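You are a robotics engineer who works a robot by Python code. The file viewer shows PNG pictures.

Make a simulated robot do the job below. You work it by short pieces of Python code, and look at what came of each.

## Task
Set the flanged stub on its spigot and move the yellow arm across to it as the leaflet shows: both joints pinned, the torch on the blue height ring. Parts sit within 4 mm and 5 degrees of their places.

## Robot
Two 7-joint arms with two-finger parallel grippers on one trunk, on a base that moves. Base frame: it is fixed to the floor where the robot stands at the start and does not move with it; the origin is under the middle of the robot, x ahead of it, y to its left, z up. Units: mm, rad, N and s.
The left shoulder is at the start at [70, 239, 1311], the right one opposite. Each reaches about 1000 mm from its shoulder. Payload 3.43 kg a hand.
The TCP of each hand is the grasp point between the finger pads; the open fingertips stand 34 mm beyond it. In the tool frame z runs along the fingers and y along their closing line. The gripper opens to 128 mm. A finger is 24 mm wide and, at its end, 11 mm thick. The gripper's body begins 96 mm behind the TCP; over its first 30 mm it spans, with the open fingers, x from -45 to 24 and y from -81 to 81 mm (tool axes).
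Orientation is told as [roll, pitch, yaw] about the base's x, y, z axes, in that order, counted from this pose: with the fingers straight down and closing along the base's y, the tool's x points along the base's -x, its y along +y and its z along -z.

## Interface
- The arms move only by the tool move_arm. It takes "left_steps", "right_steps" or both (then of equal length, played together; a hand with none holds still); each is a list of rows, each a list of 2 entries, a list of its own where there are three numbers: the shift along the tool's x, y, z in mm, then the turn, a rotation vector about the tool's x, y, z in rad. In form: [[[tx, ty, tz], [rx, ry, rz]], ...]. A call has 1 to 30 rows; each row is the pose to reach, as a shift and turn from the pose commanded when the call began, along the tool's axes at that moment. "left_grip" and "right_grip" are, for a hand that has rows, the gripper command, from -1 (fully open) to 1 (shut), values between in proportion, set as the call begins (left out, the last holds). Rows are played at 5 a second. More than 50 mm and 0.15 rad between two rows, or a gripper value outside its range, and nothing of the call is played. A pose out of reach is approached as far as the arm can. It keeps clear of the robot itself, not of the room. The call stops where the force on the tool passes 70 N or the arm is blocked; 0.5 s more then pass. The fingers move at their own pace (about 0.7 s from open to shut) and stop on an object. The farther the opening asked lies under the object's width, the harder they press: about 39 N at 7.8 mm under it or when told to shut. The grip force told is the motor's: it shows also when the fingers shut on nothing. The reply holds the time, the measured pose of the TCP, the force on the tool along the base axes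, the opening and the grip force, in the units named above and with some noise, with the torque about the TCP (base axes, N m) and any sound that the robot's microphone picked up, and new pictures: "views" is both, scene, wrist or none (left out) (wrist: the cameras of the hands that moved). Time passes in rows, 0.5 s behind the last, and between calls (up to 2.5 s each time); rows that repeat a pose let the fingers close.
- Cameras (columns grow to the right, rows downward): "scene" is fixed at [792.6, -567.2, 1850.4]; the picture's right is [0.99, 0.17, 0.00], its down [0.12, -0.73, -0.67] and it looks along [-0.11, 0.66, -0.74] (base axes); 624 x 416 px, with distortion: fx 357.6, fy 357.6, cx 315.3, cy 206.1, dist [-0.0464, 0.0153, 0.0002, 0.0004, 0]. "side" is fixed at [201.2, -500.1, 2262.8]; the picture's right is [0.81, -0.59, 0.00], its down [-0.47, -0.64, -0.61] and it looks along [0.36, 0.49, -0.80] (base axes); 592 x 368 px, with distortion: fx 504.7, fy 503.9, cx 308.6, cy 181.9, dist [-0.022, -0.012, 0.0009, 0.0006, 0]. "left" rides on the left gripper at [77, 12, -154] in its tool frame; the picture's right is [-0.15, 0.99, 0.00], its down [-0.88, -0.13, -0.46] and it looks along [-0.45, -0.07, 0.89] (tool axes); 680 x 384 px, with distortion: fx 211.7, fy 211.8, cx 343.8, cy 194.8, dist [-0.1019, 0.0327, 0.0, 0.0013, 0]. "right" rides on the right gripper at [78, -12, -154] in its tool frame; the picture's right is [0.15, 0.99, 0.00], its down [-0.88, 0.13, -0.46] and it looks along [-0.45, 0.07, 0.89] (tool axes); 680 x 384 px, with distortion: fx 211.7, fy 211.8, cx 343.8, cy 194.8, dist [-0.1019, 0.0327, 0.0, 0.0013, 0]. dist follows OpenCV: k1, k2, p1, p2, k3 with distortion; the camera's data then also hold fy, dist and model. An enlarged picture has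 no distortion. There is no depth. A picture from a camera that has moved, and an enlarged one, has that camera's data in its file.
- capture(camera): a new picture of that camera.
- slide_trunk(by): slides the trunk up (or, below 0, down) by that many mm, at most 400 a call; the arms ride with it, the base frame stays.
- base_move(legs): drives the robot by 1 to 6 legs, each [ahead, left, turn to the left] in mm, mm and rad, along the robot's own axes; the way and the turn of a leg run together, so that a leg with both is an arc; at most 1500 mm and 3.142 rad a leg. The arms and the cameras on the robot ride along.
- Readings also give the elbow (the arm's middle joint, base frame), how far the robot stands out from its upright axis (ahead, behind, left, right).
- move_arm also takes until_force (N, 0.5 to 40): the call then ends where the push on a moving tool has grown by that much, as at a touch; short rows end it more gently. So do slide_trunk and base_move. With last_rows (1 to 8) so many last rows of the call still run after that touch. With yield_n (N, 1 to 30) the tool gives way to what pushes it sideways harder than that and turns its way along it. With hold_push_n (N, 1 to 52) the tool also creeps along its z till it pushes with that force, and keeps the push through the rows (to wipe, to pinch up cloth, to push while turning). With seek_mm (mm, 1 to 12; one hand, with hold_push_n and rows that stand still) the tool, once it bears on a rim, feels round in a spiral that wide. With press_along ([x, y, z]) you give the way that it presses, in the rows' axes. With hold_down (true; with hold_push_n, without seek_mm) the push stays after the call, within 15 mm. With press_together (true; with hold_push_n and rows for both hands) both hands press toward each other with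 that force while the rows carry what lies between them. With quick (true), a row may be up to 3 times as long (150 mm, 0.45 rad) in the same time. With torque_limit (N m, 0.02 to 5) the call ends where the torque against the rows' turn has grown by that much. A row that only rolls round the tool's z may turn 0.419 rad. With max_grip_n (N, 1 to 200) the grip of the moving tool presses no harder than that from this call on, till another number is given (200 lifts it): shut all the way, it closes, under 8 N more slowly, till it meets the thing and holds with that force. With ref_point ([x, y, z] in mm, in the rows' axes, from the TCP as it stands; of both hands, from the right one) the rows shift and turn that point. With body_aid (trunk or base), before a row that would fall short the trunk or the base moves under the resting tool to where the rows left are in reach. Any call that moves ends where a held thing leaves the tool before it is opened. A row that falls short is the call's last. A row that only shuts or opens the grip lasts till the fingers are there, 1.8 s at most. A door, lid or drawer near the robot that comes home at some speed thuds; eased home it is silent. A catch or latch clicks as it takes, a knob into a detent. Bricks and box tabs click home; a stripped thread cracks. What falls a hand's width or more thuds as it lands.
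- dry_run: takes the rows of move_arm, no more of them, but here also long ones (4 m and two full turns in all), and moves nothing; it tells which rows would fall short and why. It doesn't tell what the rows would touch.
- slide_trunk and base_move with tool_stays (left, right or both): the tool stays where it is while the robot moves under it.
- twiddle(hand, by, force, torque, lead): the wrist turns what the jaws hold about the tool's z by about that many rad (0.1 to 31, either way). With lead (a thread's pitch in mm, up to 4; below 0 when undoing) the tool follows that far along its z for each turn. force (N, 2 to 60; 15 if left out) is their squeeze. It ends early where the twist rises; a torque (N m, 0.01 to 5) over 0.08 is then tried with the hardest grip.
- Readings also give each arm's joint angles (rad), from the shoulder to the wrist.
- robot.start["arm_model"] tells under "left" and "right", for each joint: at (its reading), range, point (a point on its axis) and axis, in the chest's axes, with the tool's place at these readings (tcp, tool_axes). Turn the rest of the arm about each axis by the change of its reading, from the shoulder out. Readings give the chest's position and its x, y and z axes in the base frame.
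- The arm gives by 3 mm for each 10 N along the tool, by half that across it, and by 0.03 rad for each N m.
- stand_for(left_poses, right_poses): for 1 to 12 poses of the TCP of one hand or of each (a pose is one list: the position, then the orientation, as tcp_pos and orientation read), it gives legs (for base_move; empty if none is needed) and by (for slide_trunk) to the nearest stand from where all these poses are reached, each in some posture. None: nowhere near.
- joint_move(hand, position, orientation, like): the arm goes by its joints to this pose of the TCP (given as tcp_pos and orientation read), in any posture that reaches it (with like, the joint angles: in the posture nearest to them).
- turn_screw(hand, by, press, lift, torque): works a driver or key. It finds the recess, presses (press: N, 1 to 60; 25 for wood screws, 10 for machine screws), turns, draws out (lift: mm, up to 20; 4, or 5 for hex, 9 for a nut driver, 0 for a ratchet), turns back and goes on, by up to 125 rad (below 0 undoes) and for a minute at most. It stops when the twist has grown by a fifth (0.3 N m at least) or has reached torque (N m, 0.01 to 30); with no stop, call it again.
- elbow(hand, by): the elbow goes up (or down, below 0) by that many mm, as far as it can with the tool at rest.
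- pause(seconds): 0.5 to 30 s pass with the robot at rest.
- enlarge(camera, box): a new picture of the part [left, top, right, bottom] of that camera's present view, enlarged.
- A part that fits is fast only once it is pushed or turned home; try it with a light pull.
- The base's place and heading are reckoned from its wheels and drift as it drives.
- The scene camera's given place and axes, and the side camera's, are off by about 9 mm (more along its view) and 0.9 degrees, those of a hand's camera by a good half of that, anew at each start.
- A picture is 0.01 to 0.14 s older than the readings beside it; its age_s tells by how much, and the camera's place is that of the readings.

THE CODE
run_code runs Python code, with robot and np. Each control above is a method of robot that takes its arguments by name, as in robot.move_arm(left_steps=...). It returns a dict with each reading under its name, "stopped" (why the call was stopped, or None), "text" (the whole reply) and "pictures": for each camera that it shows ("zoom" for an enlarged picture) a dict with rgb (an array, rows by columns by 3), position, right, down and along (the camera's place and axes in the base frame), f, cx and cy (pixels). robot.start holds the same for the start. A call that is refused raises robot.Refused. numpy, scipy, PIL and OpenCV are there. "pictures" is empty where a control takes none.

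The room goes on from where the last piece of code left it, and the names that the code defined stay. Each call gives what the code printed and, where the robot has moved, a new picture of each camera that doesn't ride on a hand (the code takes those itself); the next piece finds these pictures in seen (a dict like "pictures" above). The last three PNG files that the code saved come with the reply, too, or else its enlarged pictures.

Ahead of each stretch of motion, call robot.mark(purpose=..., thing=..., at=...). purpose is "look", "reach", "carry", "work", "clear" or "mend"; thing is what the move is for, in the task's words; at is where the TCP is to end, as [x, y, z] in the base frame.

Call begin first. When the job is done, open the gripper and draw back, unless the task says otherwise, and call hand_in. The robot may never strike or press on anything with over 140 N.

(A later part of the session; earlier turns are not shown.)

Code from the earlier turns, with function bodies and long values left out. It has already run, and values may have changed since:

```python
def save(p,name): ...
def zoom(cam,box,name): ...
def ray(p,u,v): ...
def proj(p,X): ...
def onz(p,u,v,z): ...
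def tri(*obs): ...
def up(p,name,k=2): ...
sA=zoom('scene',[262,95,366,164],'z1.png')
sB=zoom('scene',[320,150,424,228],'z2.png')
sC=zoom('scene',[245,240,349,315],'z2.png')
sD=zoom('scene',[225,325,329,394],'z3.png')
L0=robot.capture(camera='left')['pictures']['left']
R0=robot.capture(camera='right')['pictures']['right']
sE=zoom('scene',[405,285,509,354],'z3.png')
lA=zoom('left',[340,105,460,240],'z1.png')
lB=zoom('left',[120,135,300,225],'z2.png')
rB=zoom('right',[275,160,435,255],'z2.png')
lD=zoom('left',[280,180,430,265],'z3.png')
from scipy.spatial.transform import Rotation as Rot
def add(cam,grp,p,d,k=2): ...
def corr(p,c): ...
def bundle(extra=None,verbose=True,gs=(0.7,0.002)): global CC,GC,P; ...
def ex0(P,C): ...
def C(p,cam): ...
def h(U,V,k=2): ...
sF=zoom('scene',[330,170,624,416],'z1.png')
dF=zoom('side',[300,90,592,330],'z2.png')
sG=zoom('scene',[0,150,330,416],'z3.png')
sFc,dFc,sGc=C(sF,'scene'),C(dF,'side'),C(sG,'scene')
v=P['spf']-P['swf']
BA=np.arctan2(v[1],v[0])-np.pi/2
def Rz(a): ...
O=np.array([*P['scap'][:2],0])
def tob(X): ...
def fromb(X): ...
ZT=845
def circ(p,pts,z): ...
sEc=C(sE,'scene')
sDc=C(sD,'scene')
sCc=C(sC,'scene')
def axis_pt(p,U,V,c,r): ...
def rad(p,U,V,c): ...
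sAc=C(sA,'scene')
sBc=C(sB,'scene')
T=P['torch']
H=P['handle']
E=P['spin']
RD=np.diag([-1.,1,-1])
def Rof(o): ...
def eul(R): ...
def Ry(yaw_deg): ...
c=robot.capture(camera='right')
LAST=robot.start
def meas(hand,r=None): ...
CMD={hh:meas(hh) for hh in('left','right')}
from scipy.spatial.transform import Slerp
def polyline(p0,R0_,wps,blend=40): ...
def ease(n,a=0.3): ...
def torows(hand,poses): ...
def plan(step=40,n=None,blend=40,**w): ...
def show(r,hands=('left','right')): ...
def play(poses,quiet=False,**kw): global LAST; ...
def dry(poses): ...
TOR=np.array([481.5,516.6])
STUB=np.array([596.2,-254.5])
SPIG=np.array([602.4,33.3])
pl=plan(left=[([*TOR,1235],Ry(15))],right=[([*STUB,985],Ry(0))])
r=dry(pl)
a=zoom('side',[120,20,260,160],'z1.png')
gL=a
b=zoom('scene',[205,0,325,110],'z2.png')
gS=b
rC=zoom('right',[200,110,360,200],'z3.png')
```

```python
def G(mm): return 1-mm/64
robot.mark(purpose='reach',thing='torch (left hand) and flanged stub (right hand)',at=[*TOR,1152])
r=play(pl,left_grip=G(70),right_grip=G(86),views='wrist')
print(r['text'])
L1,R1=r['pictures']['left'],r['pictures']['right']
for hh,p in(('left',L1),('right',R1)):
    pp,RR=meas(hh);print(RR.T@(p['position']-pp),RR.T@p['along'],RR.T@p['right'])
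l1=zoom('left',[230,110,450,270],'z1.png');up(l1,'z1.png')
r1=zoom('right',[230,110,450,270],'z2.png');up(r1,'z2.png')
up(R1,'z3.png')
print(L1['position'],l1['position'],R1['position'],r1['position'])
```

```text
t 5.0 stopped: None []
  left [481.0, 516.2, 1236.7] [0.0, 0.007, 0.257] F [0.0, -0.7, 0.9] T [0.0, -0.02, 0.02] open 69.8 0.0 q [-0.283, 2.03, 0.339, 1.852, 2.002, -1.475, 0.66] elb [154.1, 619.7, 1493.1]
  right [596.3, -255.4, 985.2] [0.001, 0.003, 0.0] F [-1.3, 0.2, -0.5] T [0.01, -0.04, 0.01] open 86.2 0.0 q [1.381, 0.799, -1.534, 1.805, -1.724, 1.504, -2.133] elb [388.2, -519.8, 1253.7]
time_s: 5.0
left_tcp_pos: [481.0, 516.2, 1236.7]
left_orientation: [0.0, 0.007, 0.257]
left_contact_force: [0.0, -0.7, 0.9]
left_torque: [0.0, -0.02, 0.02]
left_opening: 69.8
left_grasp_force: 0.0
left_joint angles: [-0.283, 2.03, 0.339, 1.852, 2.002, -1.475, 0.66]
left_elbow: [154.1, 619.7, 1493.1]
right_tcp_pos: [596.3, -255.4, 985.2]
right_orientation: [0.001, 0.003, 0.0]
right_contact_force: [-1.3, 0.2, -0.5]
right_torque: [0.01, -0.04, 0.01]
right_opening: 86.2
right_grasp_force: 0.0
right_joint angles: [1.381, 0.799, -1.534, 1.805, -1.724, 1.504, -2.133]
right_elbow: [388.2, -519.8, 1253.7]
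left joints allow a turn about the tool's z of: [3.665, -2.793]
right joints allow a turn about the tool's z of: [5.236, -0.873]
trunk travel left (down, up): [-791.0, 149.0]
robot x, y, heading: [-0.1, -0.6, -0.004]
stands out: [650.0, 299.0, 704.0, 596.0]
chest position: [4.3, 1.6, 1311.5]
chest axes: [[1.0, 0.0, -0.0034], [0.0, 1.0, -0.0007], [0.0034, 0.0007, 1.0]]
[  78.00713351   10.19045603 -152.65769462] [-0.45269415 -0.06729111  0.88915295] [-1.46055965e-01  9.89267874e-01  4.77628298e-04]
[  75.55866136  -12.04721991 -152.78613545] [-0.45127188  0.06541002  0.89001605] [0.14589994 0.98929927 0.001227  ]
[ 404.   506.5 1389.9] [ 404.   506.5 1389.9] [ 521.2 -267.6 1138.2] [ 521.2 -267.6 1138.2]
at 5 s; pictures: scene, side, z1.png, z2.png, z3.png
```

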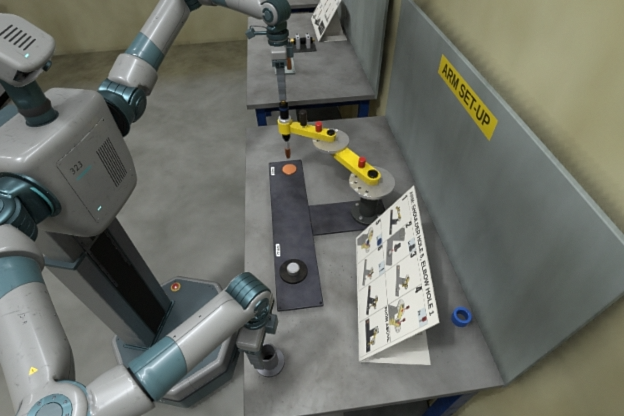

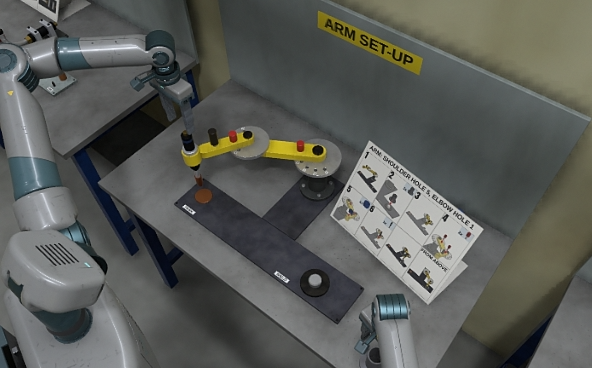

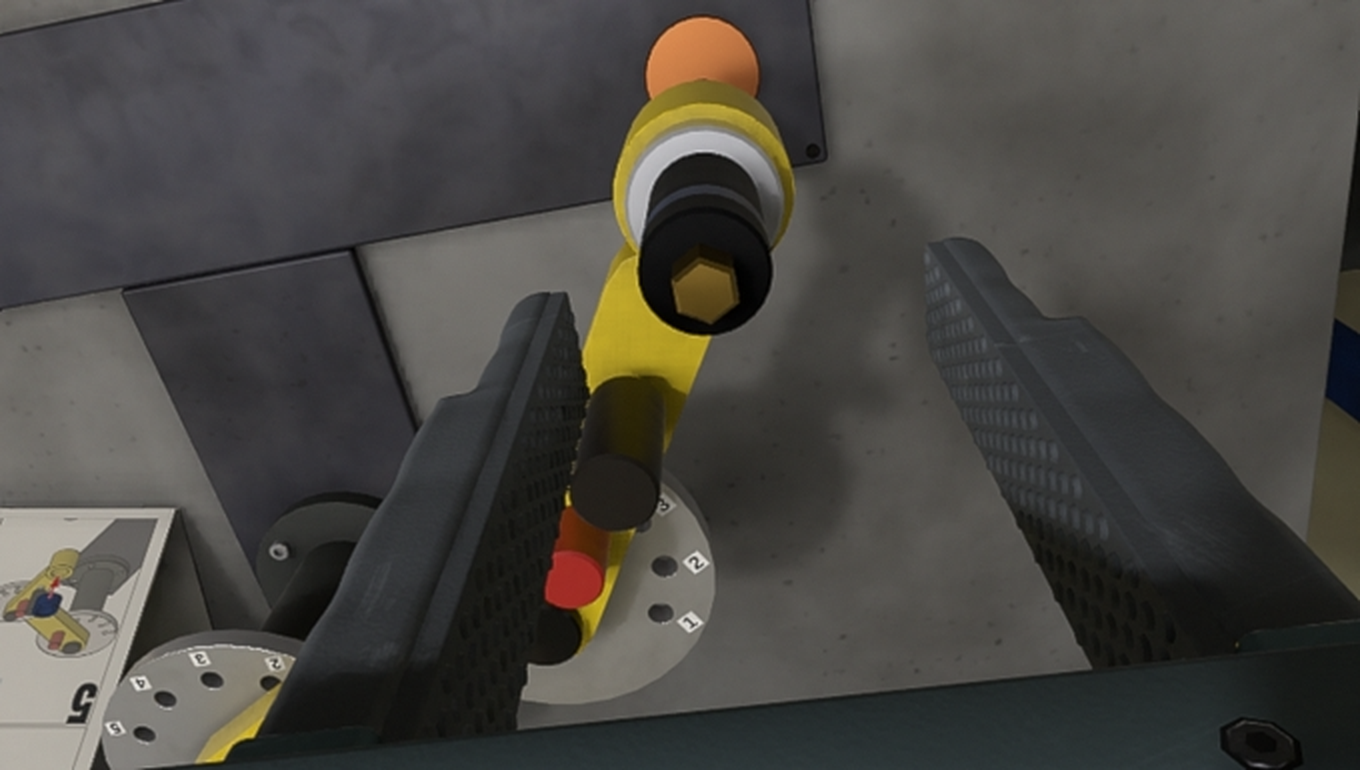

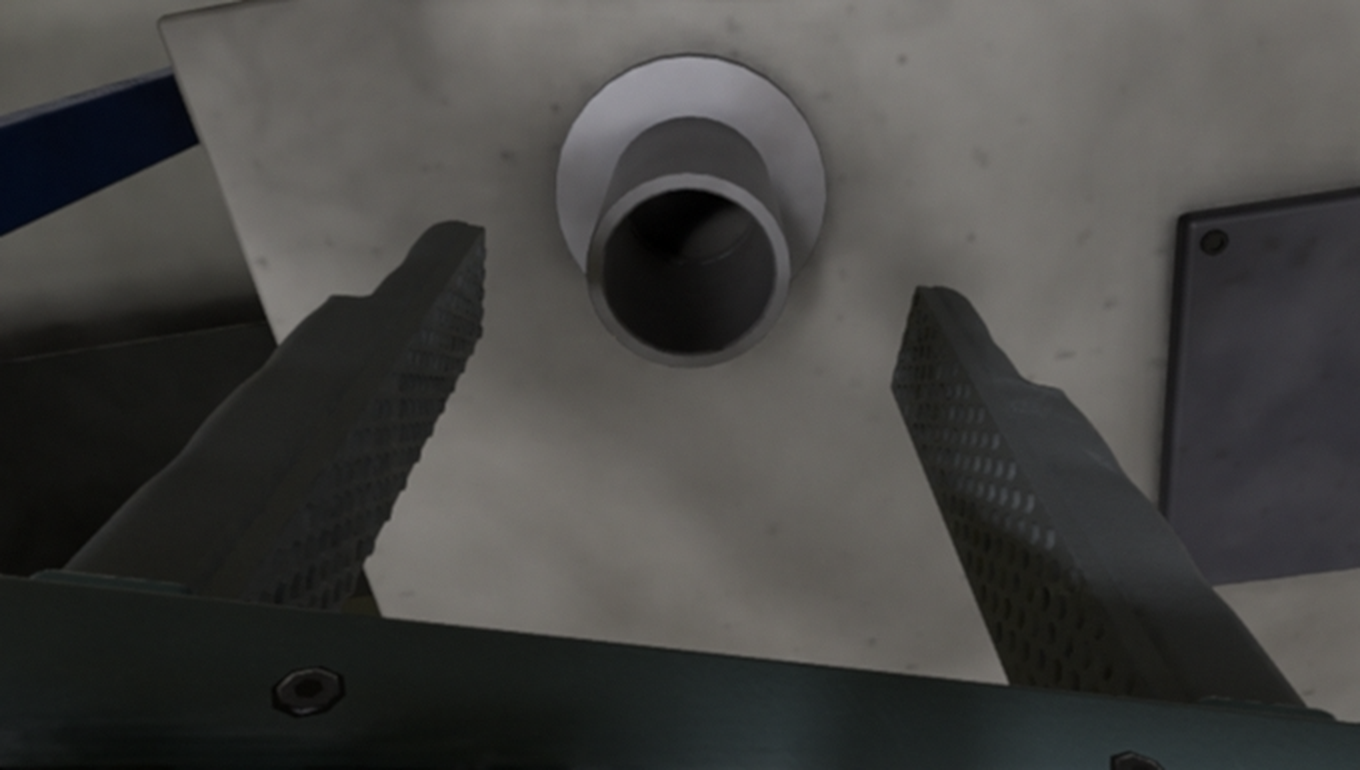

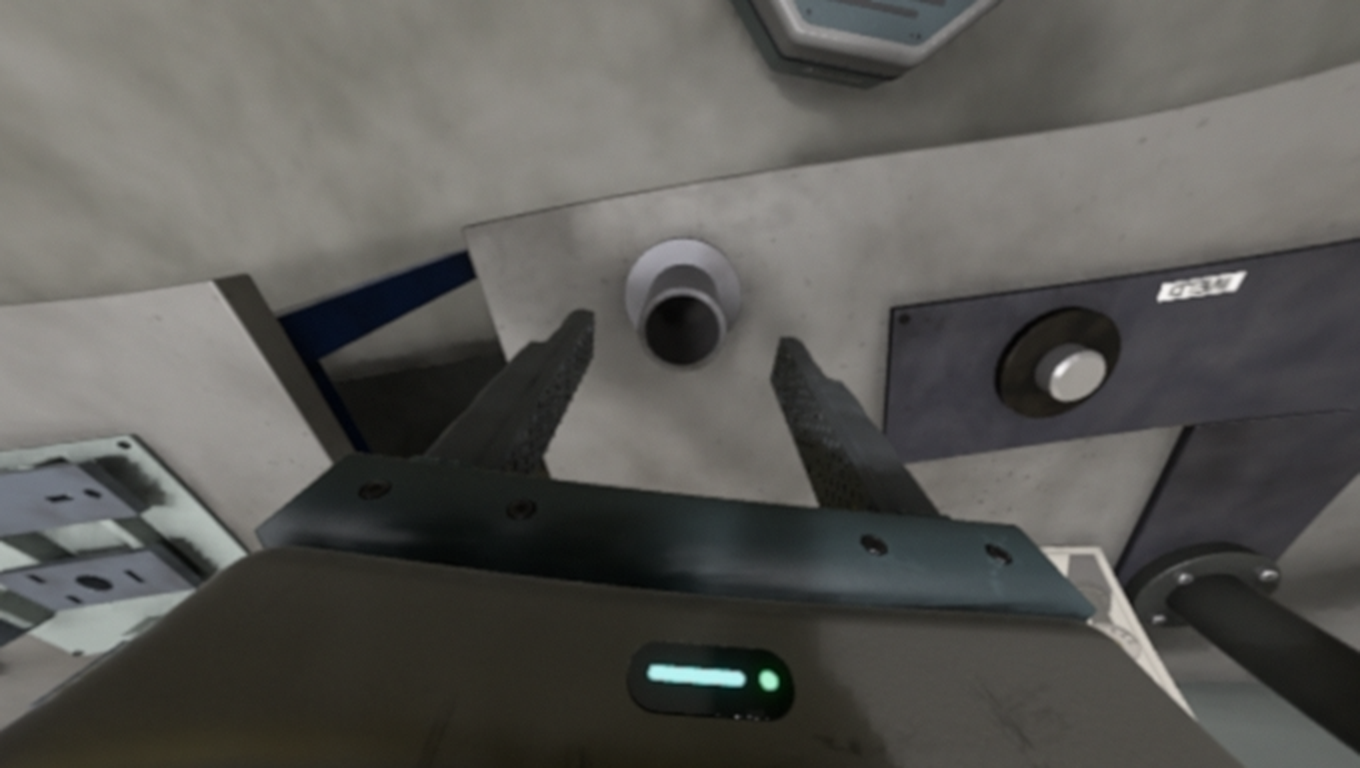

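```python
r1b=zoom('right',[430,120,650,240],'z1.png');up(r1b,'z1.png')
dC=zoom('side',[265,260,369,325],'z2.png');up(dC,'z2.png')
dE=zoom('side',[160,160,264,225],'z3.png');up(dE,'z3.png')
```

```text
at 5 s; pictures: z1.png, z2.png, z3.png
```

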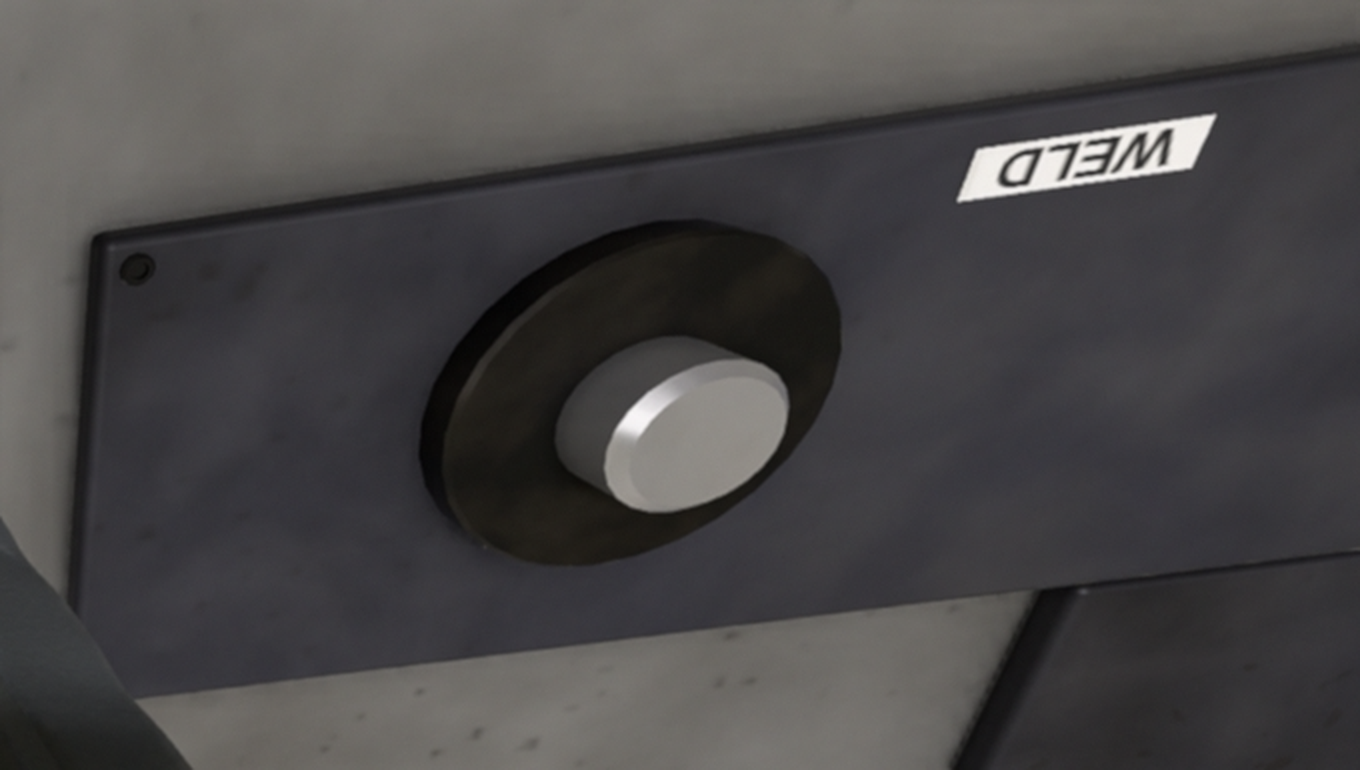

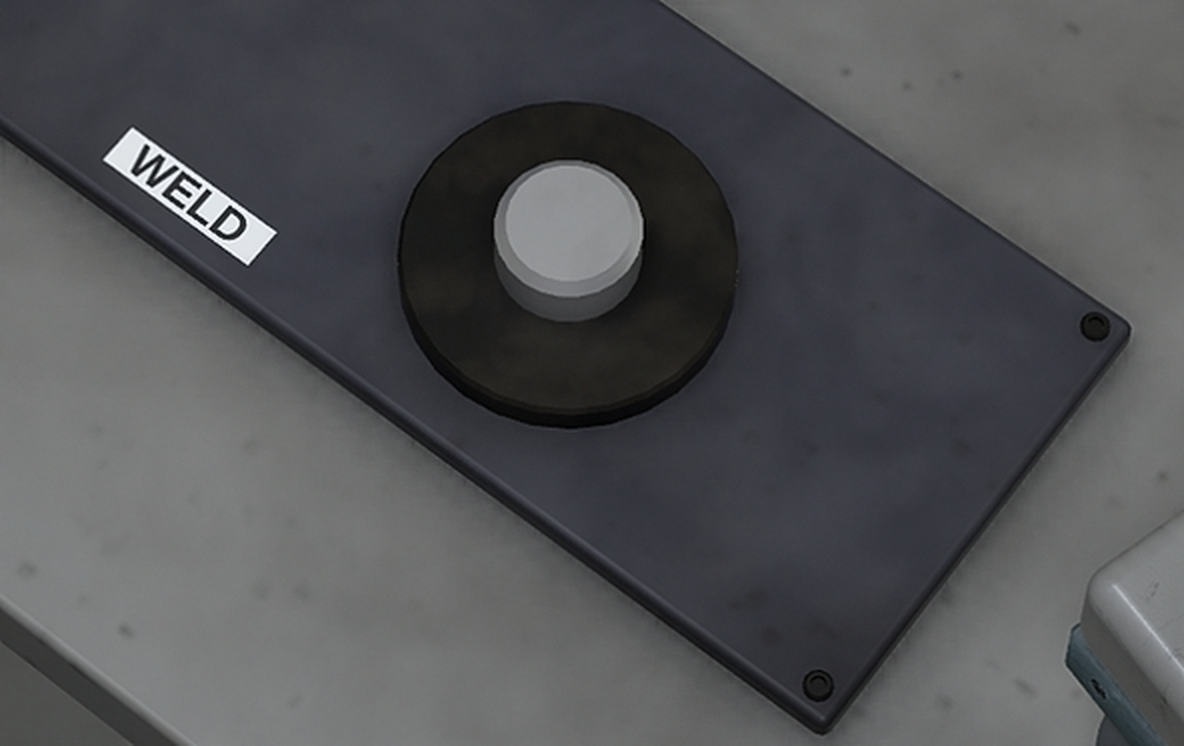

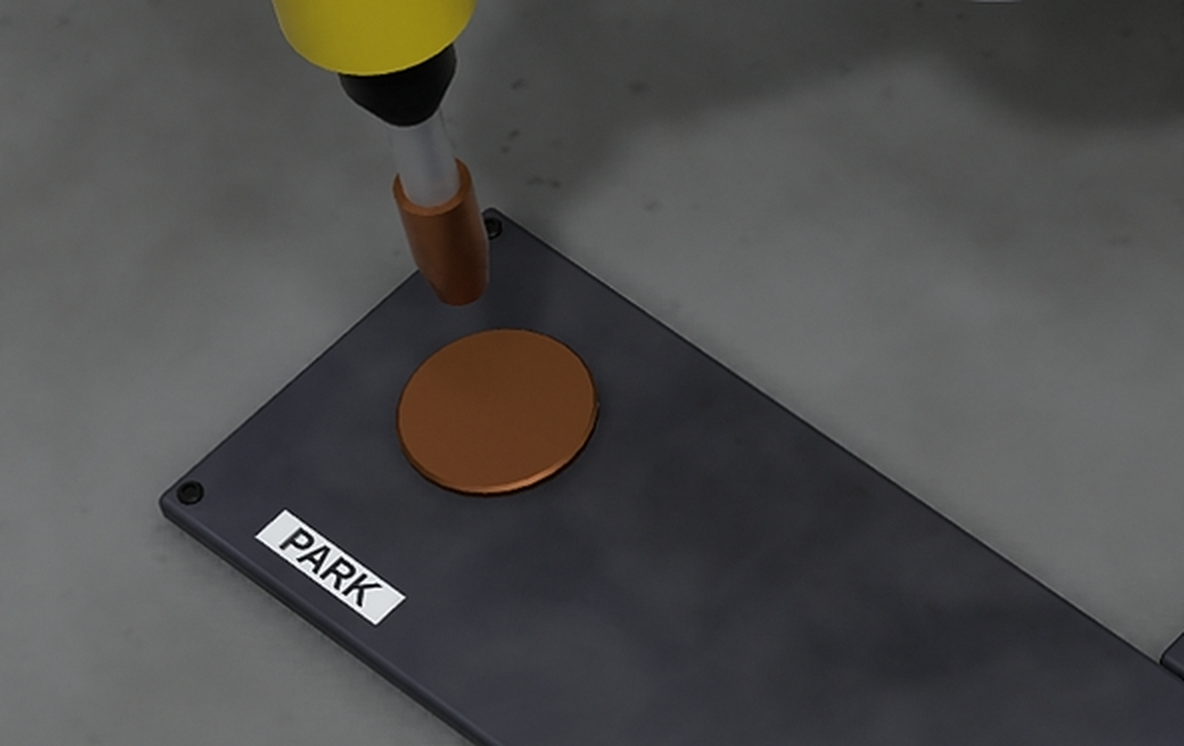

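```python
add('side','d',dC,dict(spig=(569,223),weld=(190,196),swf=(818,684),swb=(1095,325)))
add('side','d',dE,dict(spf=(190,491),parkl=(330,567),park=(497,408)))
add('scene','s',sA,dict(spb=(456,784)))
add('left','l1',l1,dict(torch=(706,293),handle=(615,493),eh1=(660,613),el1=(690,622),spb=(813,151),sh3=(211,680),sh4=(165,699),sh5=(144,734),sl3=(200,658),sl4=(141,683),sl5=(114,728),b2=(279,551),eh2=(665,566),el2=(696,562)))
add('left','l0',lD,dict(eh2=(1193,203),el2=(1245,185)))
def cpx(p,cam,pts,z):
    q=C(p,cam);c,rr,e=circ(q,pts,z);u=proj(q,[*c,z])[0];print('circle',c,rr,e);return tuple((u+.5)*2-.5)
add('right','r1',r1,dict(stub=cpx(r1,'right',[(586,272),(689,174),(791,271),(689,366)],918.7),swf=(1215,243)))
add('right','r1',r1b,dict(swf=(139,270),spig=cpx(r1b,'right',[(628,468),(668,512),(789,413),(745,375),(745,482),(670,404)],882),weld=(1087,158)))
MT={'left':np.array([77,12,-154.]),'right':np.array([78,-12,-154.])}
def mrot(s):
    a=np.array([-0.4515,-0.0665*s,0.8898]);rr=np.array([-0.146*s,0.9893,0]);a/=np.linalg.norm(a);rr-=a*(a@rr);rr/=np.linalg.norm(rr)
    return np.stack([rr,np.cross(a,rr),a],1)
MR={'left':mrot(1),'right':mrot(-1)}
def toolcam(p,cam):
    q=dict(p);q['position']=MT[cam];q['right'],q['down'],q['along']=MR[cam].T;return q
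def toolpose(p,cam):
    M=np.stack([p['right'],p['down'],p['along']],1);R=M@MR[cam].T;return np.array(p['position'])-R@MT[cam],R
FO=[('left',l1,69.8,1,-1,(566,292)),('left',l1,69.8,1,1,(925,243)),('left',l1,69.8,-1,1,(927,343)),('left',lA,128.1,1,1,(806,295)),('left',lA,128.1,-1,1,(803,437)),('left',lB,128.1,1,-1,(1253,350)),('left',lB,128.1,-1,-1,(1296,500)),
('right',r1,86.2,1,-1,(486,228)),('right',r1,86.2,-1,-1,(482,333)),('right',r1,86.2,1,1,(917,286)),('right',r1,86.2,-1,1,(891,385)),('right',rC,127.9,1,-1,(665,382)),('right',rC,127.9,-1,-1,(668,567)),('right',rB,127.9,1,1,(1129,94)),('right',rB,127.9,-1,1,(1077,262))]
bundle(ex0,gs=(0.8,0.002))
for cam,p,op,sx,sy,uv in FO:
    q=corr(toolcam(p,cam),CC[cam]);print(cam,op/2*sy,sx,onz(q,*h(*uv),34).round(1))
for p,cam in((L0,'left'),(L1,'left'),(R0,'right'),(R1,'right')):
    pp,RR=toolpose(p,cam);print(pp.round(1),eul(RR).round(4))
```

```text
circle [ 597.4 -255.6] 24.0 0.23
circle [603.9  35.5] 17.3 0.42
cost 26.390528305311367 312
scene [-0.4 -0.9 -0.9] [ 0.0053 -0.0123  0.0091]
side [ 1.8  0.9 -1.5] [-0.0096 -0.006  -0.0079]
left [-4.2  1.   2.2] [-0.0016  0.0048 -0.0043]
right [ 3.9  1.1 -0.6] [-0.0018 -0.0022  0.0087]
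b1 [778.  343.1 875.6] [2.8 2.5 3.1]
b2 [797.6 279.  875.5] [2.8 2.5 3.1]
b3 [861.5 298.3 875.6] [2.9 2.6 3.1]
ecap [ 658.5  472.3 1094.1] [2.6 2.5 2.7]
eh1 [ 668.9  517.1 1062.1] [2.8 2.5 2.8]
eh2 [ 645.3  516.6 1061.5] [3.1 2.6 3.5]
eh5 [ 614.1  458.4 1062.1] [2.6 2.4 2.7]
el1 [ 672.2  529.8 1062.2] [2.8 2.5 2.8]
el2 [ 641.4  529.  1062.4] [3.1 2.6 3.6]
el5 [ 601.8  454.8 1062. ] [2.6 2.4 2.7]
epin [ 613.4  482.5 1118. ] [2.6 2.4 2.7]
handle [ 555.6  496.1 1152. ] [2.6 2.4 2.6]
park [482.1 513.9 858.5] [2.8 2.5 3.1]
parkl [415.7 493.4 856.1] [2.7 2.5 3. ]
scap [ 820.2  320.7 1056.2] [2.7 2.6 2.9]
sh2 [ 766.2  333.  1022.5] [2.7 2.5 2.8]
sh3 [ 766.9  304.5 1022.5] [2.6 2.4 2.8]
sh4 [ 782.   280.2 1022.5] [2.6 2.4 2.8]
sh5 [ 807.3  266.7 1022.5] [2.6 2.4 2.8]
sl2 [ 752.3  336.3 1022.7] [2.6 2.4 2.8]
sl3 [ 753.6  300.6 1022.6] [2.6 2.4 2.8]
sl4 [ 772.6  270.  1022.6] [2.6 2.4 2.8]
sl5 [ 804.3  253.  1022.7] [2.6 2.4 2.8]
spb [513.9 577.5 856.3] [2.9 2.8 3.2]
spf [393.9 540.9 857. ] [2.8 2.6 2.9]
spig [603.1  31.4 884. ] [2.5 2.2 2.9]
spin [ 779.5  357.7 1079.9] [2.6 2.6 2.8]
stub [ 596.9 -255.7  920.5] [2.5 2.4 2.9]
swb [706.9 -62.5 857.1] [2.6 2.4 2.9]
swf [587.7 -98.6 857. ] [2.5 2.3 2.9]
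torch [ 482.3  513.3 1180.3] [2.5 2.4 2.6]
weld [532.6 107.5 856.2] [2.5 2.2 2.9]
left -34.9 1 [ 10.8 -28.8  34. ]
left 34.9 1 [10.9 43.6 34. ]
left 34.9 -1 [-10.8  43.2  34. ]
left 64.05 1 [10.5 73.3 34. ]
left 64.05 -1 [-15.3  73.7  34. ]
left -64.05 1 [ 10.9 -58.   34. ]
left -64.05 -1 [-12.8 -58.1  34. ]
right -43.1 1 [ 15.7 -42.2  34. ]
right -43.1 -1 [ -7.1 -42.2  34. ]
right 43.1 1 [15.5 45.6 34. ]
right 43.1 -1 [-7.2 45.4 34. ]
right -63.95 1 [ 16.  -63.4  34. ]
right -63.95 -1 [ -6.7 -63.4  34. ]
right 63.95 1 [15.4 66.5 34. ]
right 63.95 -1 [-7.4 66.3 34. ]
[ 475.   389.5 1314.2] [-0.0001  0.002  -0.0004]
[ 480.7  514.1 1235.5] [-0.0008  0.0056  0.2568]
[ 360.5  -43.7 1368.8] [0.     0.0026 0.0027]
[ 598.7 -255.6  983.9] [-0.0002  0.0032 -0.0001]
at 5 s; pictures: none, as the robot has not moved
```

```python
FO2=[f for f in FO if not(f[0]=='left' and f[3]==-1 and f[1] is not lB)]
def ex1(P,Cc):
    r=ex0(P,Cc)
    for cam,p,op,sx,sy,uv in FO2:
        q=corr(toolcam(p,cam),Cc[cam]);X=onz(q,*h(*uv),34)
        r+=[(X[0]-sx*11.4)/0.5,(X[1]-sy*op/2)/0.6]
    r+=list((P['torch']-P['park'])[:2]/1.0)
    return r
bundle(ex1,gs=(1.5,0.002))
for cam,p,op,sx,sy,uv in FO2:
    q=corr(toolcam(p,cam),CC[cam]);print(cam,op/2*sy,sx,onz(q,*h(*uv),34).round(1))
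for g in GC: print(g,GC[g][:3].round(1),GC[g][3:].round(4))
print('torch seen by left',onz(C(l1,'left'),*h(706,293),P['torch'][2]),toolpose(L1,'left')[0])
print('stub seen by right',circ(C(r1,'right'),[(586,272),(689,174),(791,271),(689,366)],P['stub'][2]),toolpose(R1,'right')[0])
g1=zoom('scene',[232,60,336,129],'z1.png');up(g1,'z1.png')
g2=zoom('side',[135,95,239,160],'z2.png');up(g2,'z2.png')
g3=zoom('scene',[210,310,314,379],'z3.png');up(g3,'z3.png')
```

```text
cost 38.388202671606436 340
scene [2.4 2.7 3.6] [ 0.0049 -0.0139  0.0067]
side [6.6 3.6 6.7] [-0.0098 -0.0069 -0.0105]
left [-11.4   0.6   6.9] [-0.002   0.0049 -0.0067]
right [1.6 4.3 3.8] [-0.0018 -0.0018  0.0059]
b1 [778.6 338.1 875.3] [1.4 1.2 1.7]
b2 [798.3 274.5 875.3] [1.4 1.1 1.7]
b3 [861.7 293.8 875.4] [1.5 1.3 1.8]
ecap [ 659.4  466.2 1092.5] [1.2 1.2 1.4]
eh1 [ 669.5  510.8 1060.7] [1.3 1.2 1.4]
eh2 [ 646.   510.2 1060.2] [1.9 1.3 2.6]
eh5 [ 615.3  452.3 1060.7] [1.1 1.1 1.4]
el1 [ 672.8  523.4 1060.8] [1.3 1.3 1.4]
el2 [ 642.1  522.5 1061.2] [1.9 1.4 2.7]
el5 [ 603.   448.7 1060.6] [1.1 1.1 1.4]
epin [ 614.5  476.2 1116.3] [1.2 1.2 1.3]
handle [ 557.   489.6 1150. ] [1.1 1.1 1.3]
park [484.  507.1 858.2] [1.2 1.3 1.9]
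parkl [418.1 486.5 855.7] [1.2 1.3 1.7]
scap [ 820.5  316.1 1055. ] [1.4 1.4 1.7]
sh2 [ 766.9  328.1 1021.5] [1.3 1.2 1.5]
sh3 [ 767.6  299.8 1021.4] [1.3 1.1 1.5]
sh4 [ 782.7  275.7 1021.4] [1.3 1.1 1.5]
sh5 [ 807.8  262.3 1021.5] [1.3 1.1 1.5]
sl2 [ 753.   331.4 1021.6] [1.3 1.1 1.5]
sl3 [ 754.4  295.9 1021.5] [1.2 1.1 1.5]
sl4 [ 773.4  265.5 1021.6] [1.3 1.1 1.5]
sl5 [ 804.9  248.7 1021.7] [1.3 1.1 1.5]
spb [515.5 570.1 856.3] [1.4 1.6 2. ]
spf [396.3 533.5 856.8] [1.3 1.4 1.7]
spig [605.6  27.9 883.7] [1.2 1.  1.6]
spin [ 780.   352.7 1078.4] [1.3 1.3 1.6]
stub [ 600.3 -257.5  920. ] [1.3 1.2 1.7]
swb [709.1 -65.2 857. ] [1.3 1.1 1.7]
swf [ 590.6 -101.4  856.8] [1.2 1.  1.7]
torch [ 484.1  506.6 1178.2] [1.1 1.2 1.2]
weld [535.3 103.3 855.9] [1.1 0.9 1.7]
left -34.9 1 [ 11.4 -35.3  34. ]
left 34.9 1 [11.6 35.3 34. ]
left 64.05 1 [11.3 64.3 34. ]
left -64.05 1 [ 11.4 -63.9  34. ]
left -64.05 -1 [-11.7 -63.9  34. ]
right -43.1 1 [ 11.2 -43.3  34. ]
right -43.1 -1 [-11.3 -43.2  34. ]
right 43.1 1 [11.2 43.4 34. ]
right 43.1 -1 [-11.2  43.3  34. ]
right -63.95 1 [ 11.4 -64.2  34. ]
right -63.95 -1 [-11.  -64.1  34. ]
right 63.95 1 [11.2 64.  34. ]
right 63.95 -1 [-11.3  63.9  34. ]
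l0 [0.8 1.3 0.3] [ 0.0003  0.0007 -0.0012]
l1 [ 0.6  0.2 -0.4] [-0.001   0.0012  0.0003]
r0 [-1.1 -0.4  0.2] [ 0.0006 -0.0002  0.0016]
r1 [ 0.2 -1.3 -0.8] [ 0.0002 -0.0004 -0.0006]
torch seen by left [ 483.94083832  505.64299843 1178.18610709] [ 480.71285778  514.11212571 1235.47264173]
stub seen by right (array([ 601.8, -257.2]), np.float64(23.6), 0.22) [ 598.69883166 -255.63449814  983.93934513]
at 5 s; pictures: z1.png, z2.png, z3.png
```

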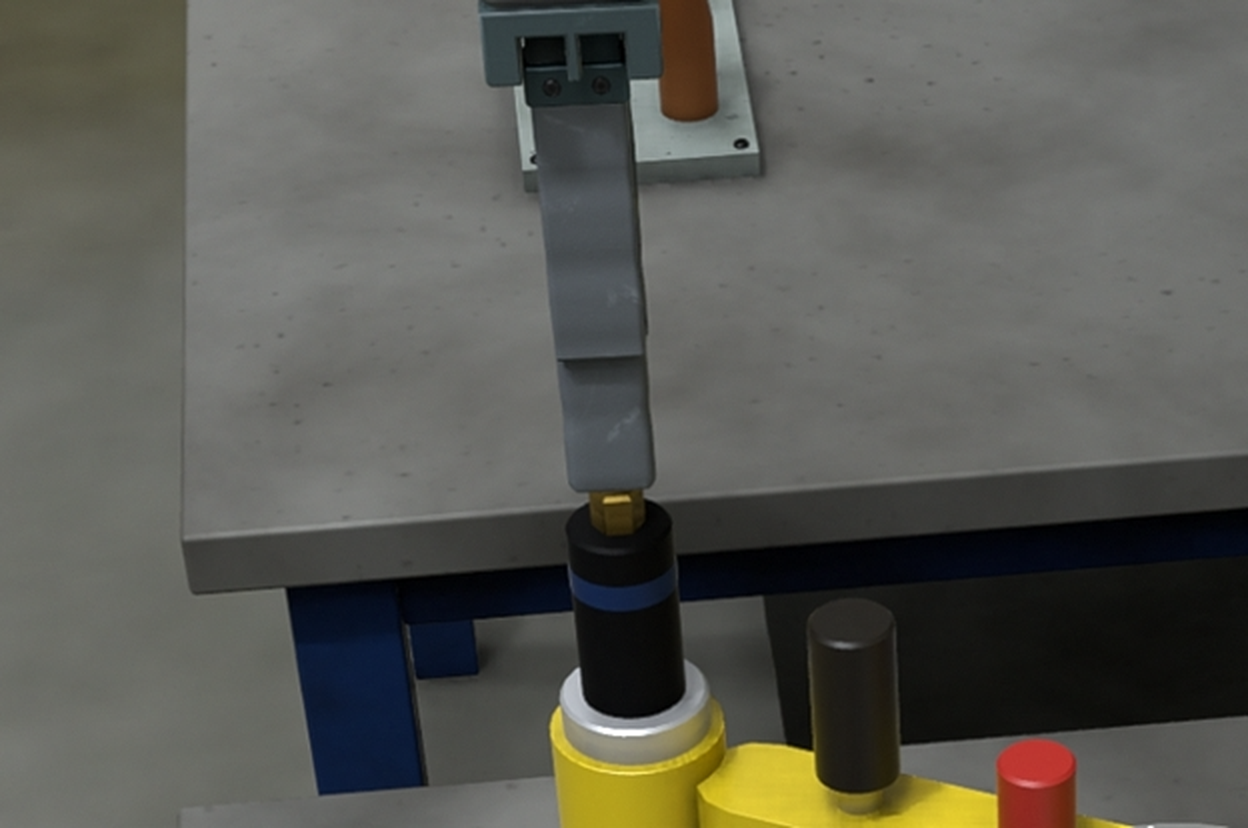

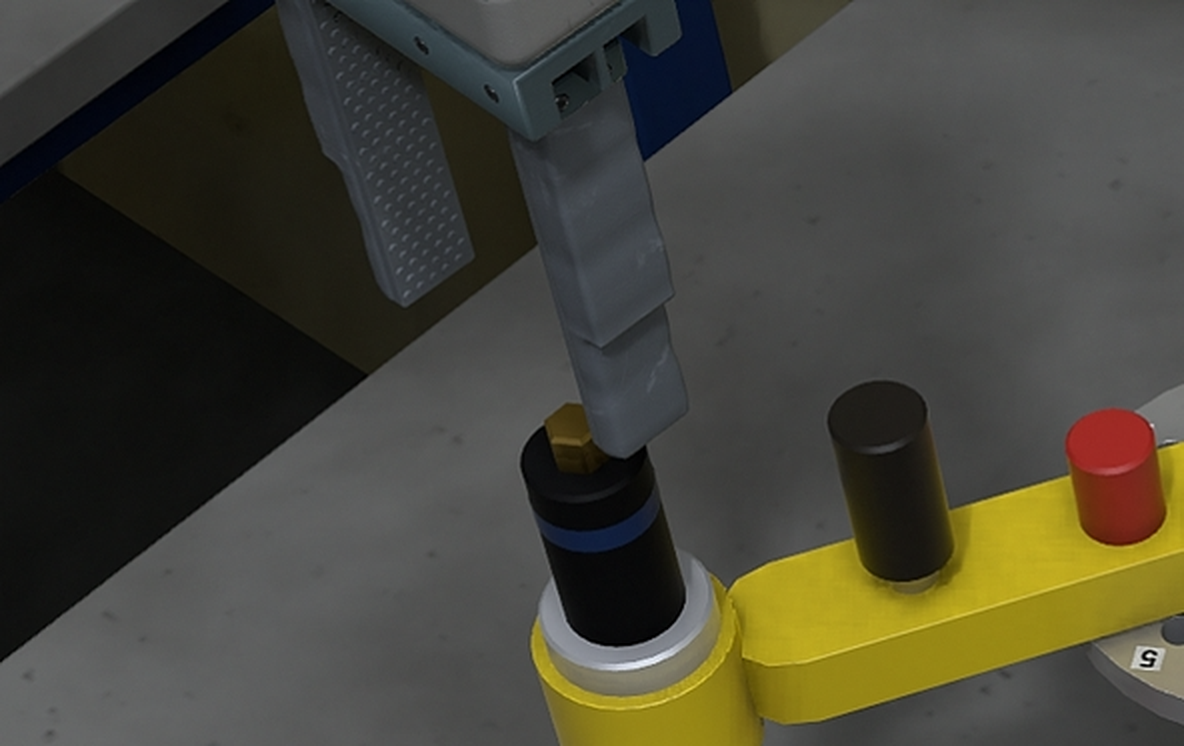

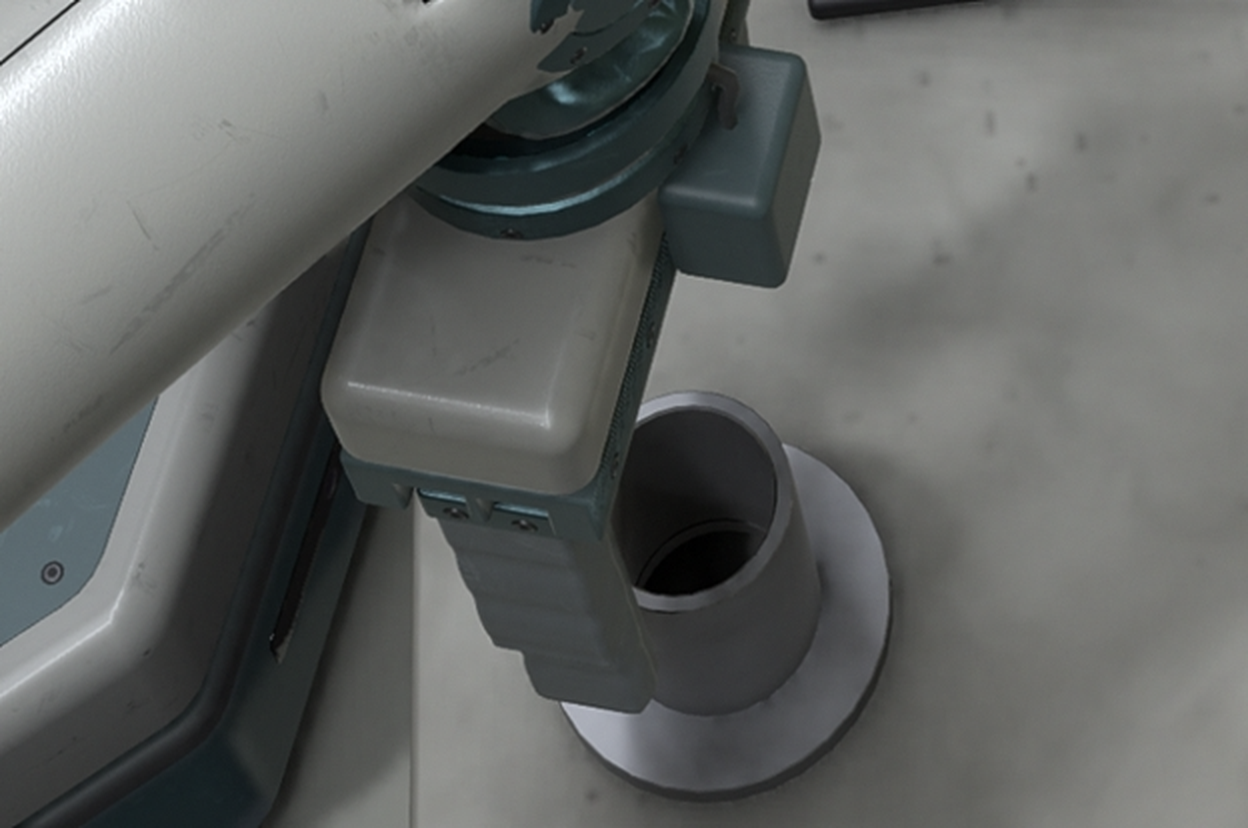

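```python
def chk(pa,a,pb,b,Lp):
    X,e=tri((C(pa,'scene'),*h(*a)),(C(pb,'side'),*h(*b)));pp,RR=toolpose(Lp,'left');print(X.round(1),e,'tool',(RR.T@(X-pp)).round(1))
chk(g1,(571,491),g2,(625,458),L1);chk(g1,(654,487),g2,(688,415),L1);chk(g1,(551,88),g2,(562,102),L1)
chk(gS,(674,613),gL,(543,537),L0);chk(gS,(727,617),gL,(585,520),L0);chk(gS,(587,785),gL,(676,711),L0);chk(gS,(642,789),gL,(717,694),L0)
chk(gS,(550,497),gL,(648,539),L0);chk(gS,(585,499),gL,(675,525),L0)
pp,RR=toolpose(L1,'left')
for a in [(405,306),(474,260)]:
    X=onz(C(g2,'side'),*h(*a),pp[2]-34);print((RR.T@(X-pp)).round(1))
pp,RR=toolpose(R1,'right')
for a in [(537,696),(643,713)]:
    X=onz(C(g3,'scene'),*h(*a),pp[2]-34);print((RR.T@(X-pp)).round(1))
```

```text
[ 482.8  466.1 1201.8] [0.5, 0.5] tool [ 10.  -47.   33.8]
[ 504.   474.4 1198.7] [0.9, 0.9] tool [-12.7 -44.3  36.8]
[ 489.7  461.3 1323.7] [0.4, 0.4] tool [  5.2 -53.5 -88.2]
[ 465.5  456.3 1277.9] [1.1, 1.1] tool [ 9.5 66.8 36.4]
[ 488.8  456.2 1277.3] [0.4, 0.4] tool [-13.9  66.7  36.9]
[ 466.   316.3 1278.3] [0.8, 0.8] tool [  8.9 -73.2  36. ]
[ 488.1  316.2 1277.6] [0.3, 0.3] tool [-13.2 -73.3  36.6]
[ 470.6  308.6 1401.2] [0.2, 0.2] tool [  4.5 -81.  -86.9]
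[ 484.1  308.6 1401.6] [0.5, 0.5] tool [ -8.9 -81.  -87.4]
[10.5 35.2 34. ]
[-11.4  34.1  33.9]
[ 11.5 -55.   34. ]
[-10.9 -54.6  34. ]
at 5 s; pictures: none, as the robot has not moved
```

```python
def rel(hand,d): return CMD[hand][0]+np.array(d,float)
RL=Rof([0,-0.004,np.radians(15)])
r=play(plan(step=22,blend=20,left=[(rel('left',[2.6,-8.4,-30]),RL),(rel('left',[2.6,-8.4,-85]),None)],right=[(rel('right',[2.5,-1.5,-28]),Rof([0,-0.002,0])),(rel('right',[2.5,-1.5,-77]),None)]))
def grip(n=1,**kw):
    hs=[hh for hh in('left','right') if hh in kw];o={hh+'_grip':kw.pop(hh) for hh in hs}
    return play({hh:[CMD[hh]]*n for hh in hs},**o,**kw)
r=grip(left=1,right=1,views='wrist')
L2,R2=r['pictures']['left'],r['pictures']['right']
for p,cam in((L2,'left'),(R2,'right')):
    pp,RR=toolpose(p,cam);print(pp.round(1),eul(RR).round(4),CMD[cam][0])
l2=zoom('left',[230,110,450,270],'z1.png');up(l2,'z1.png')
r2=zoom('right',[230,110,450,270],'z2.png');up(r2,'z2.png')
```

```text
t 6.7 stopped: None []
  left [482.9, 505.3, 1150.2] [-0.001, -0.003, 0.256] F [0.4, 0.0, 0.1] T [0.02, 0.0, -0.02] open 69.8 0.0 q [-0.407, 1.991, 0.295, 1.939, 1.885, -1.302, 0.731] elb [172.3, 628.5, 1467.3]
  right [599.0, -257.8, 909.3] [0.001, -0.006, 0.0] F [0.5, -0.7, 0.1] T [-0.01, -0.01, 0.01] open 86.2 0.1 q [1.269, 0.775, -1.573, 1.735, -1.827, 1.395, -2.157] elb [384.6, -514.1, 1213.5]
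t 7.8 stopped: None []
  left [482.9, 505.5, 1149.9] [-0.001, -0.003, 0.256] F [-1.8, 0.5, -0.3] T [0.05, -0.05, 0.02] open 31.7 39.1 q [-0.407, 1.991, 0.295, 1.939, 1.885, -1.302, 0.73] elb [172.3, 628.5, 1467.3]
  right [598.8, -258.2, 908.9] [0.001, -0.006, 0.0] F [0.8, -1.2, 0.8] T [0.08, 0.04, 0.01] open 47.6 39.2 q [1.269, 0.775, -1.573, 1.735, -1.827, 1.393, -2.159] elb [384.6, -514.1, 1213.5]
[ 483.6  506.7 1149.3] [-0.0021 -0.001   0.256 ] [ 484.1  508.2 1150. ]
[ 600.7 -257.3  908.1] [-0.002  -0.0035  0.0002] [ 598.7 -256.   908. ]
at 8 s; pictures: scene, side, z1.png, z2.png
```

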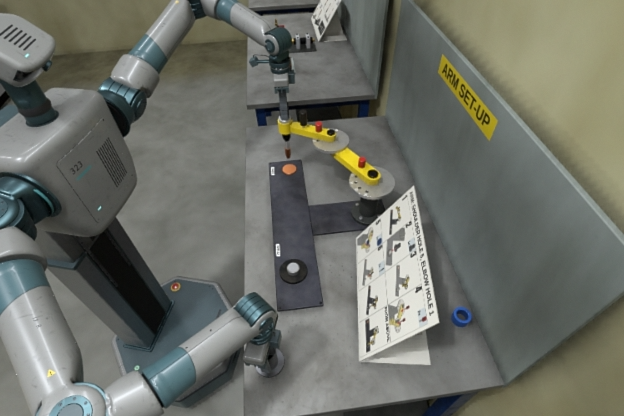

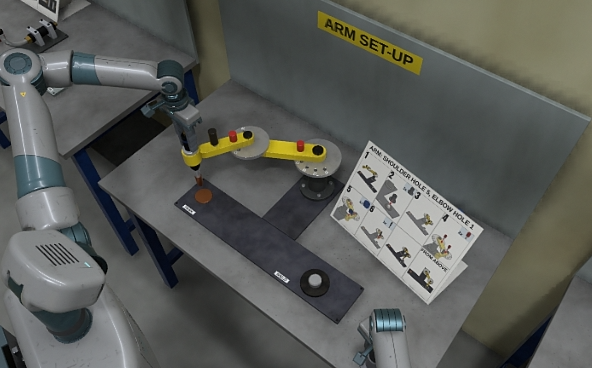

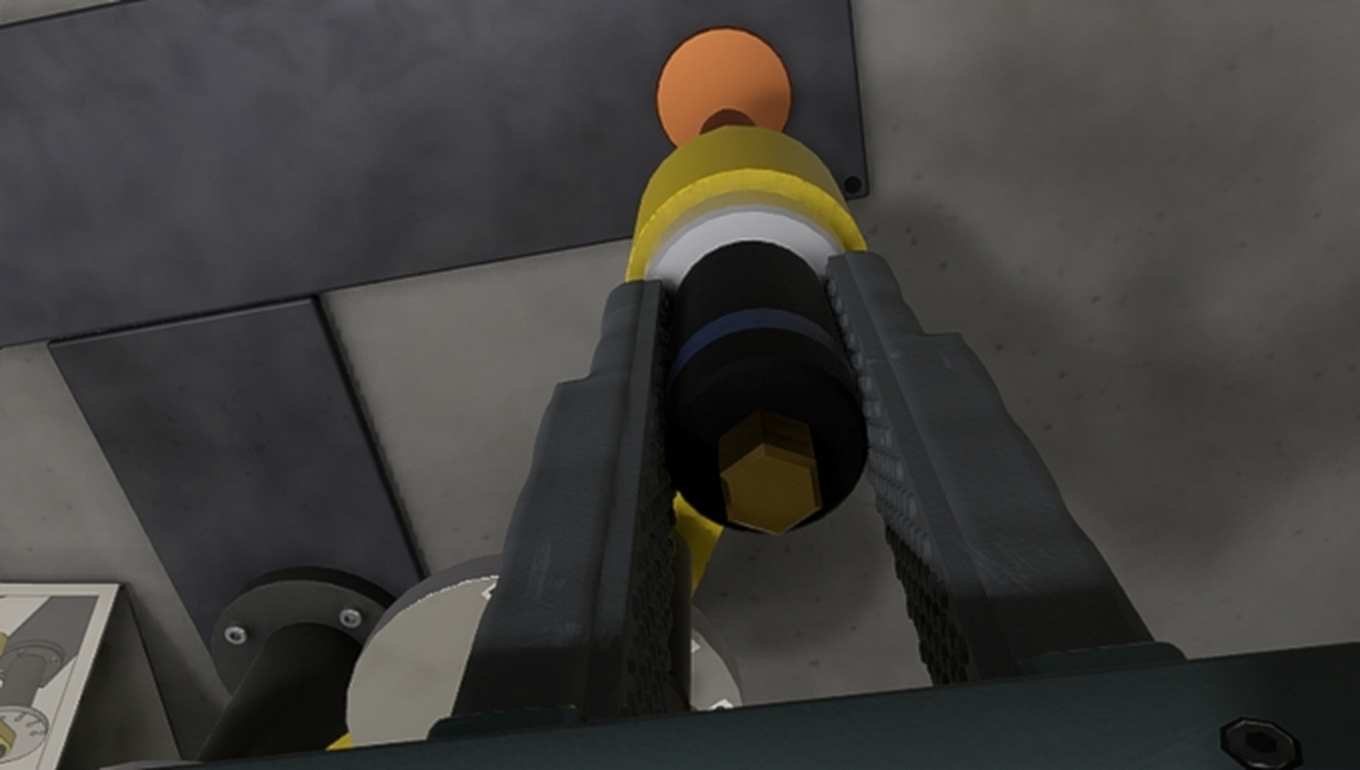

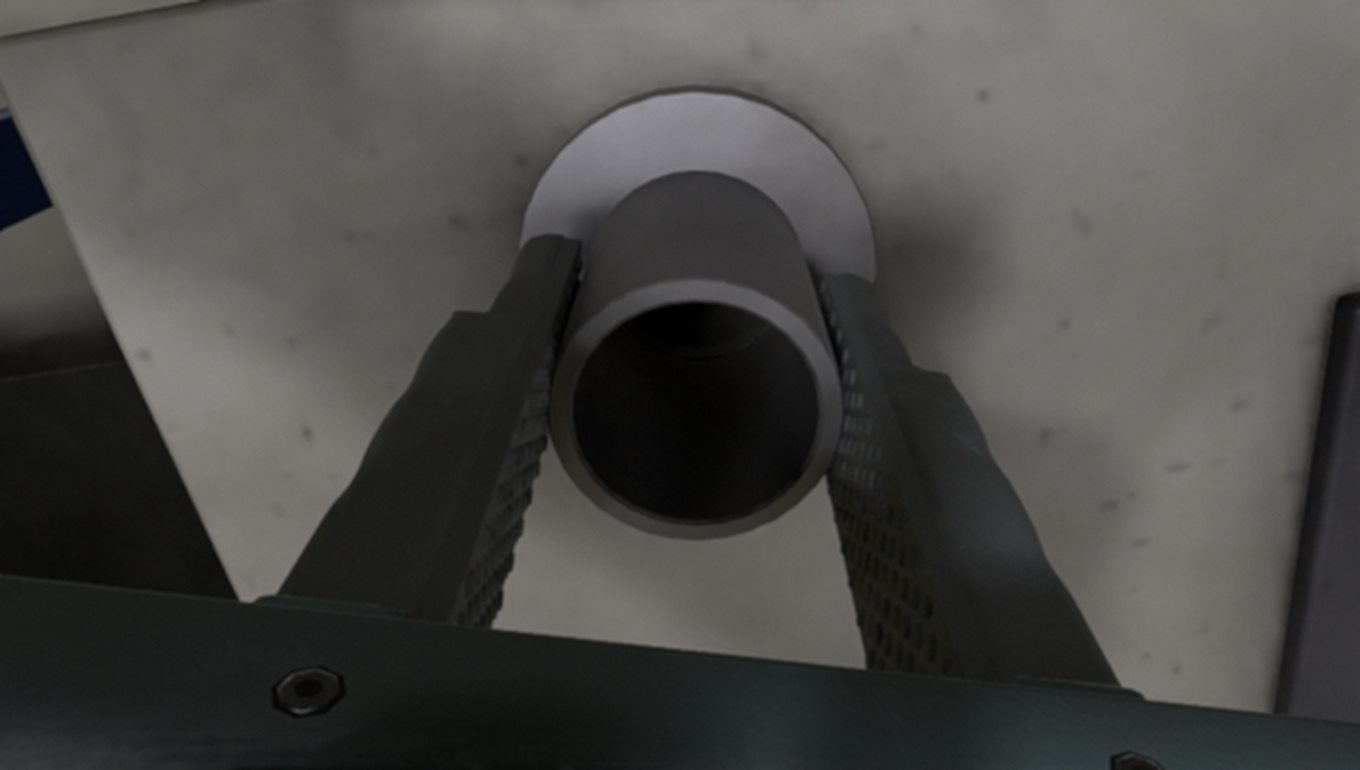

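```python
tq=corr(toolcam(r2,'right'),CC['right'])
for z in(-10,-12,-14): print(z,circ(tq,[(550,412),(697,280),(842,405),(697,540)],z))
tq=corr(toolcam(l2,'left'),CC['left'])
for z in(-13,-15,-17): print(z,circ(tq,[(667,445),(867,447),(700,511),(835,510)],z))
robot.mark(purpose='carry',thing='flanged stub to its spigot; torch out of its holder',at=[605.6,27.9,925])
d=P['spig']-P['stub']
pl=plan(n=20,blend=35,left=[(rel('left',[0,0,210]),None)],right=[(rel('right',[0,0,62]),None),(rel('right',[d[0],d[1],62]),None),(rel('right',[d[0],d[1],47]),None)])
zs0=CMD['right'][0][2]
r=play(pl,views='wrist')
L3,R3=r['pictures']['left'],r['pictures']['right']
for p,cam in((L3,'left'),(R3,'right')):
    pp,RR=toolpose(p,cam);print(pp.round(1),eul(RR).round(4),CMD[cam][0])
r3=zoom('right',[270,110,420,200],'z1.png');up(r3,'z1.png')
s3=zoom('scene',[245,230,349,300],'z2.png');up(s3,'z2.png')
d3=zoom('side',[265,250,369,315],'z3.png');up(d3,'z3.png')
```

```text
-10 (array([-2. ,  0.3]), np.float64(24.1), 0.05)
-12 (array([-1. ,  0.2]), np.float64(23.8), 0.05)
-14 (array([0.1, 0.1]), np.float64(23.4), 0.05)
-13 (array([-2.9,  0.3]), np.float64(15.9), 0.15)
-15 (array([-1.7,  0.3]), np.float64(15.7), 0.15)
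-17 (array([-0.6,  0.3]), np.float64(15.5), 0.14)
t 12.7 stopped: None []
  left [483.5, 507.0, 1361.6] [-0.001, -0.002, 0.256] F [0.5, -0.6, -5.2] T [0.01, -0.02, -0.03] open 31.7 38.1 q [-0.208, 2.169, 0.431, 1.674, 2.171, -1.658, 0.583] elb [150.7, 586.4, 1552.3]
  right [603.4, 28.4, 955.6] [0.0, -0.004, 0.0] F [0.2, 0.1, -5.0] T [0.0, 0.0, -0.01] open 47.6 39.0 q [1.351, 0.199, -1.566, 1.525, -1.792, 1.52, -1.812] elb [486.5, -290.6, 1217.1]
[ 483.3  506.7 1361.1] [-0.0027 -0.0005  0.256 ] [ 484.1  508.2 1360. ]
[605.5  28.9 955. ] [-0.0025 -0.0008  0.0001] [604.04893794  29.35034727 955.        ]
at 13 s; pictures: scene, side, z1.png, z2.png, z3.png
```

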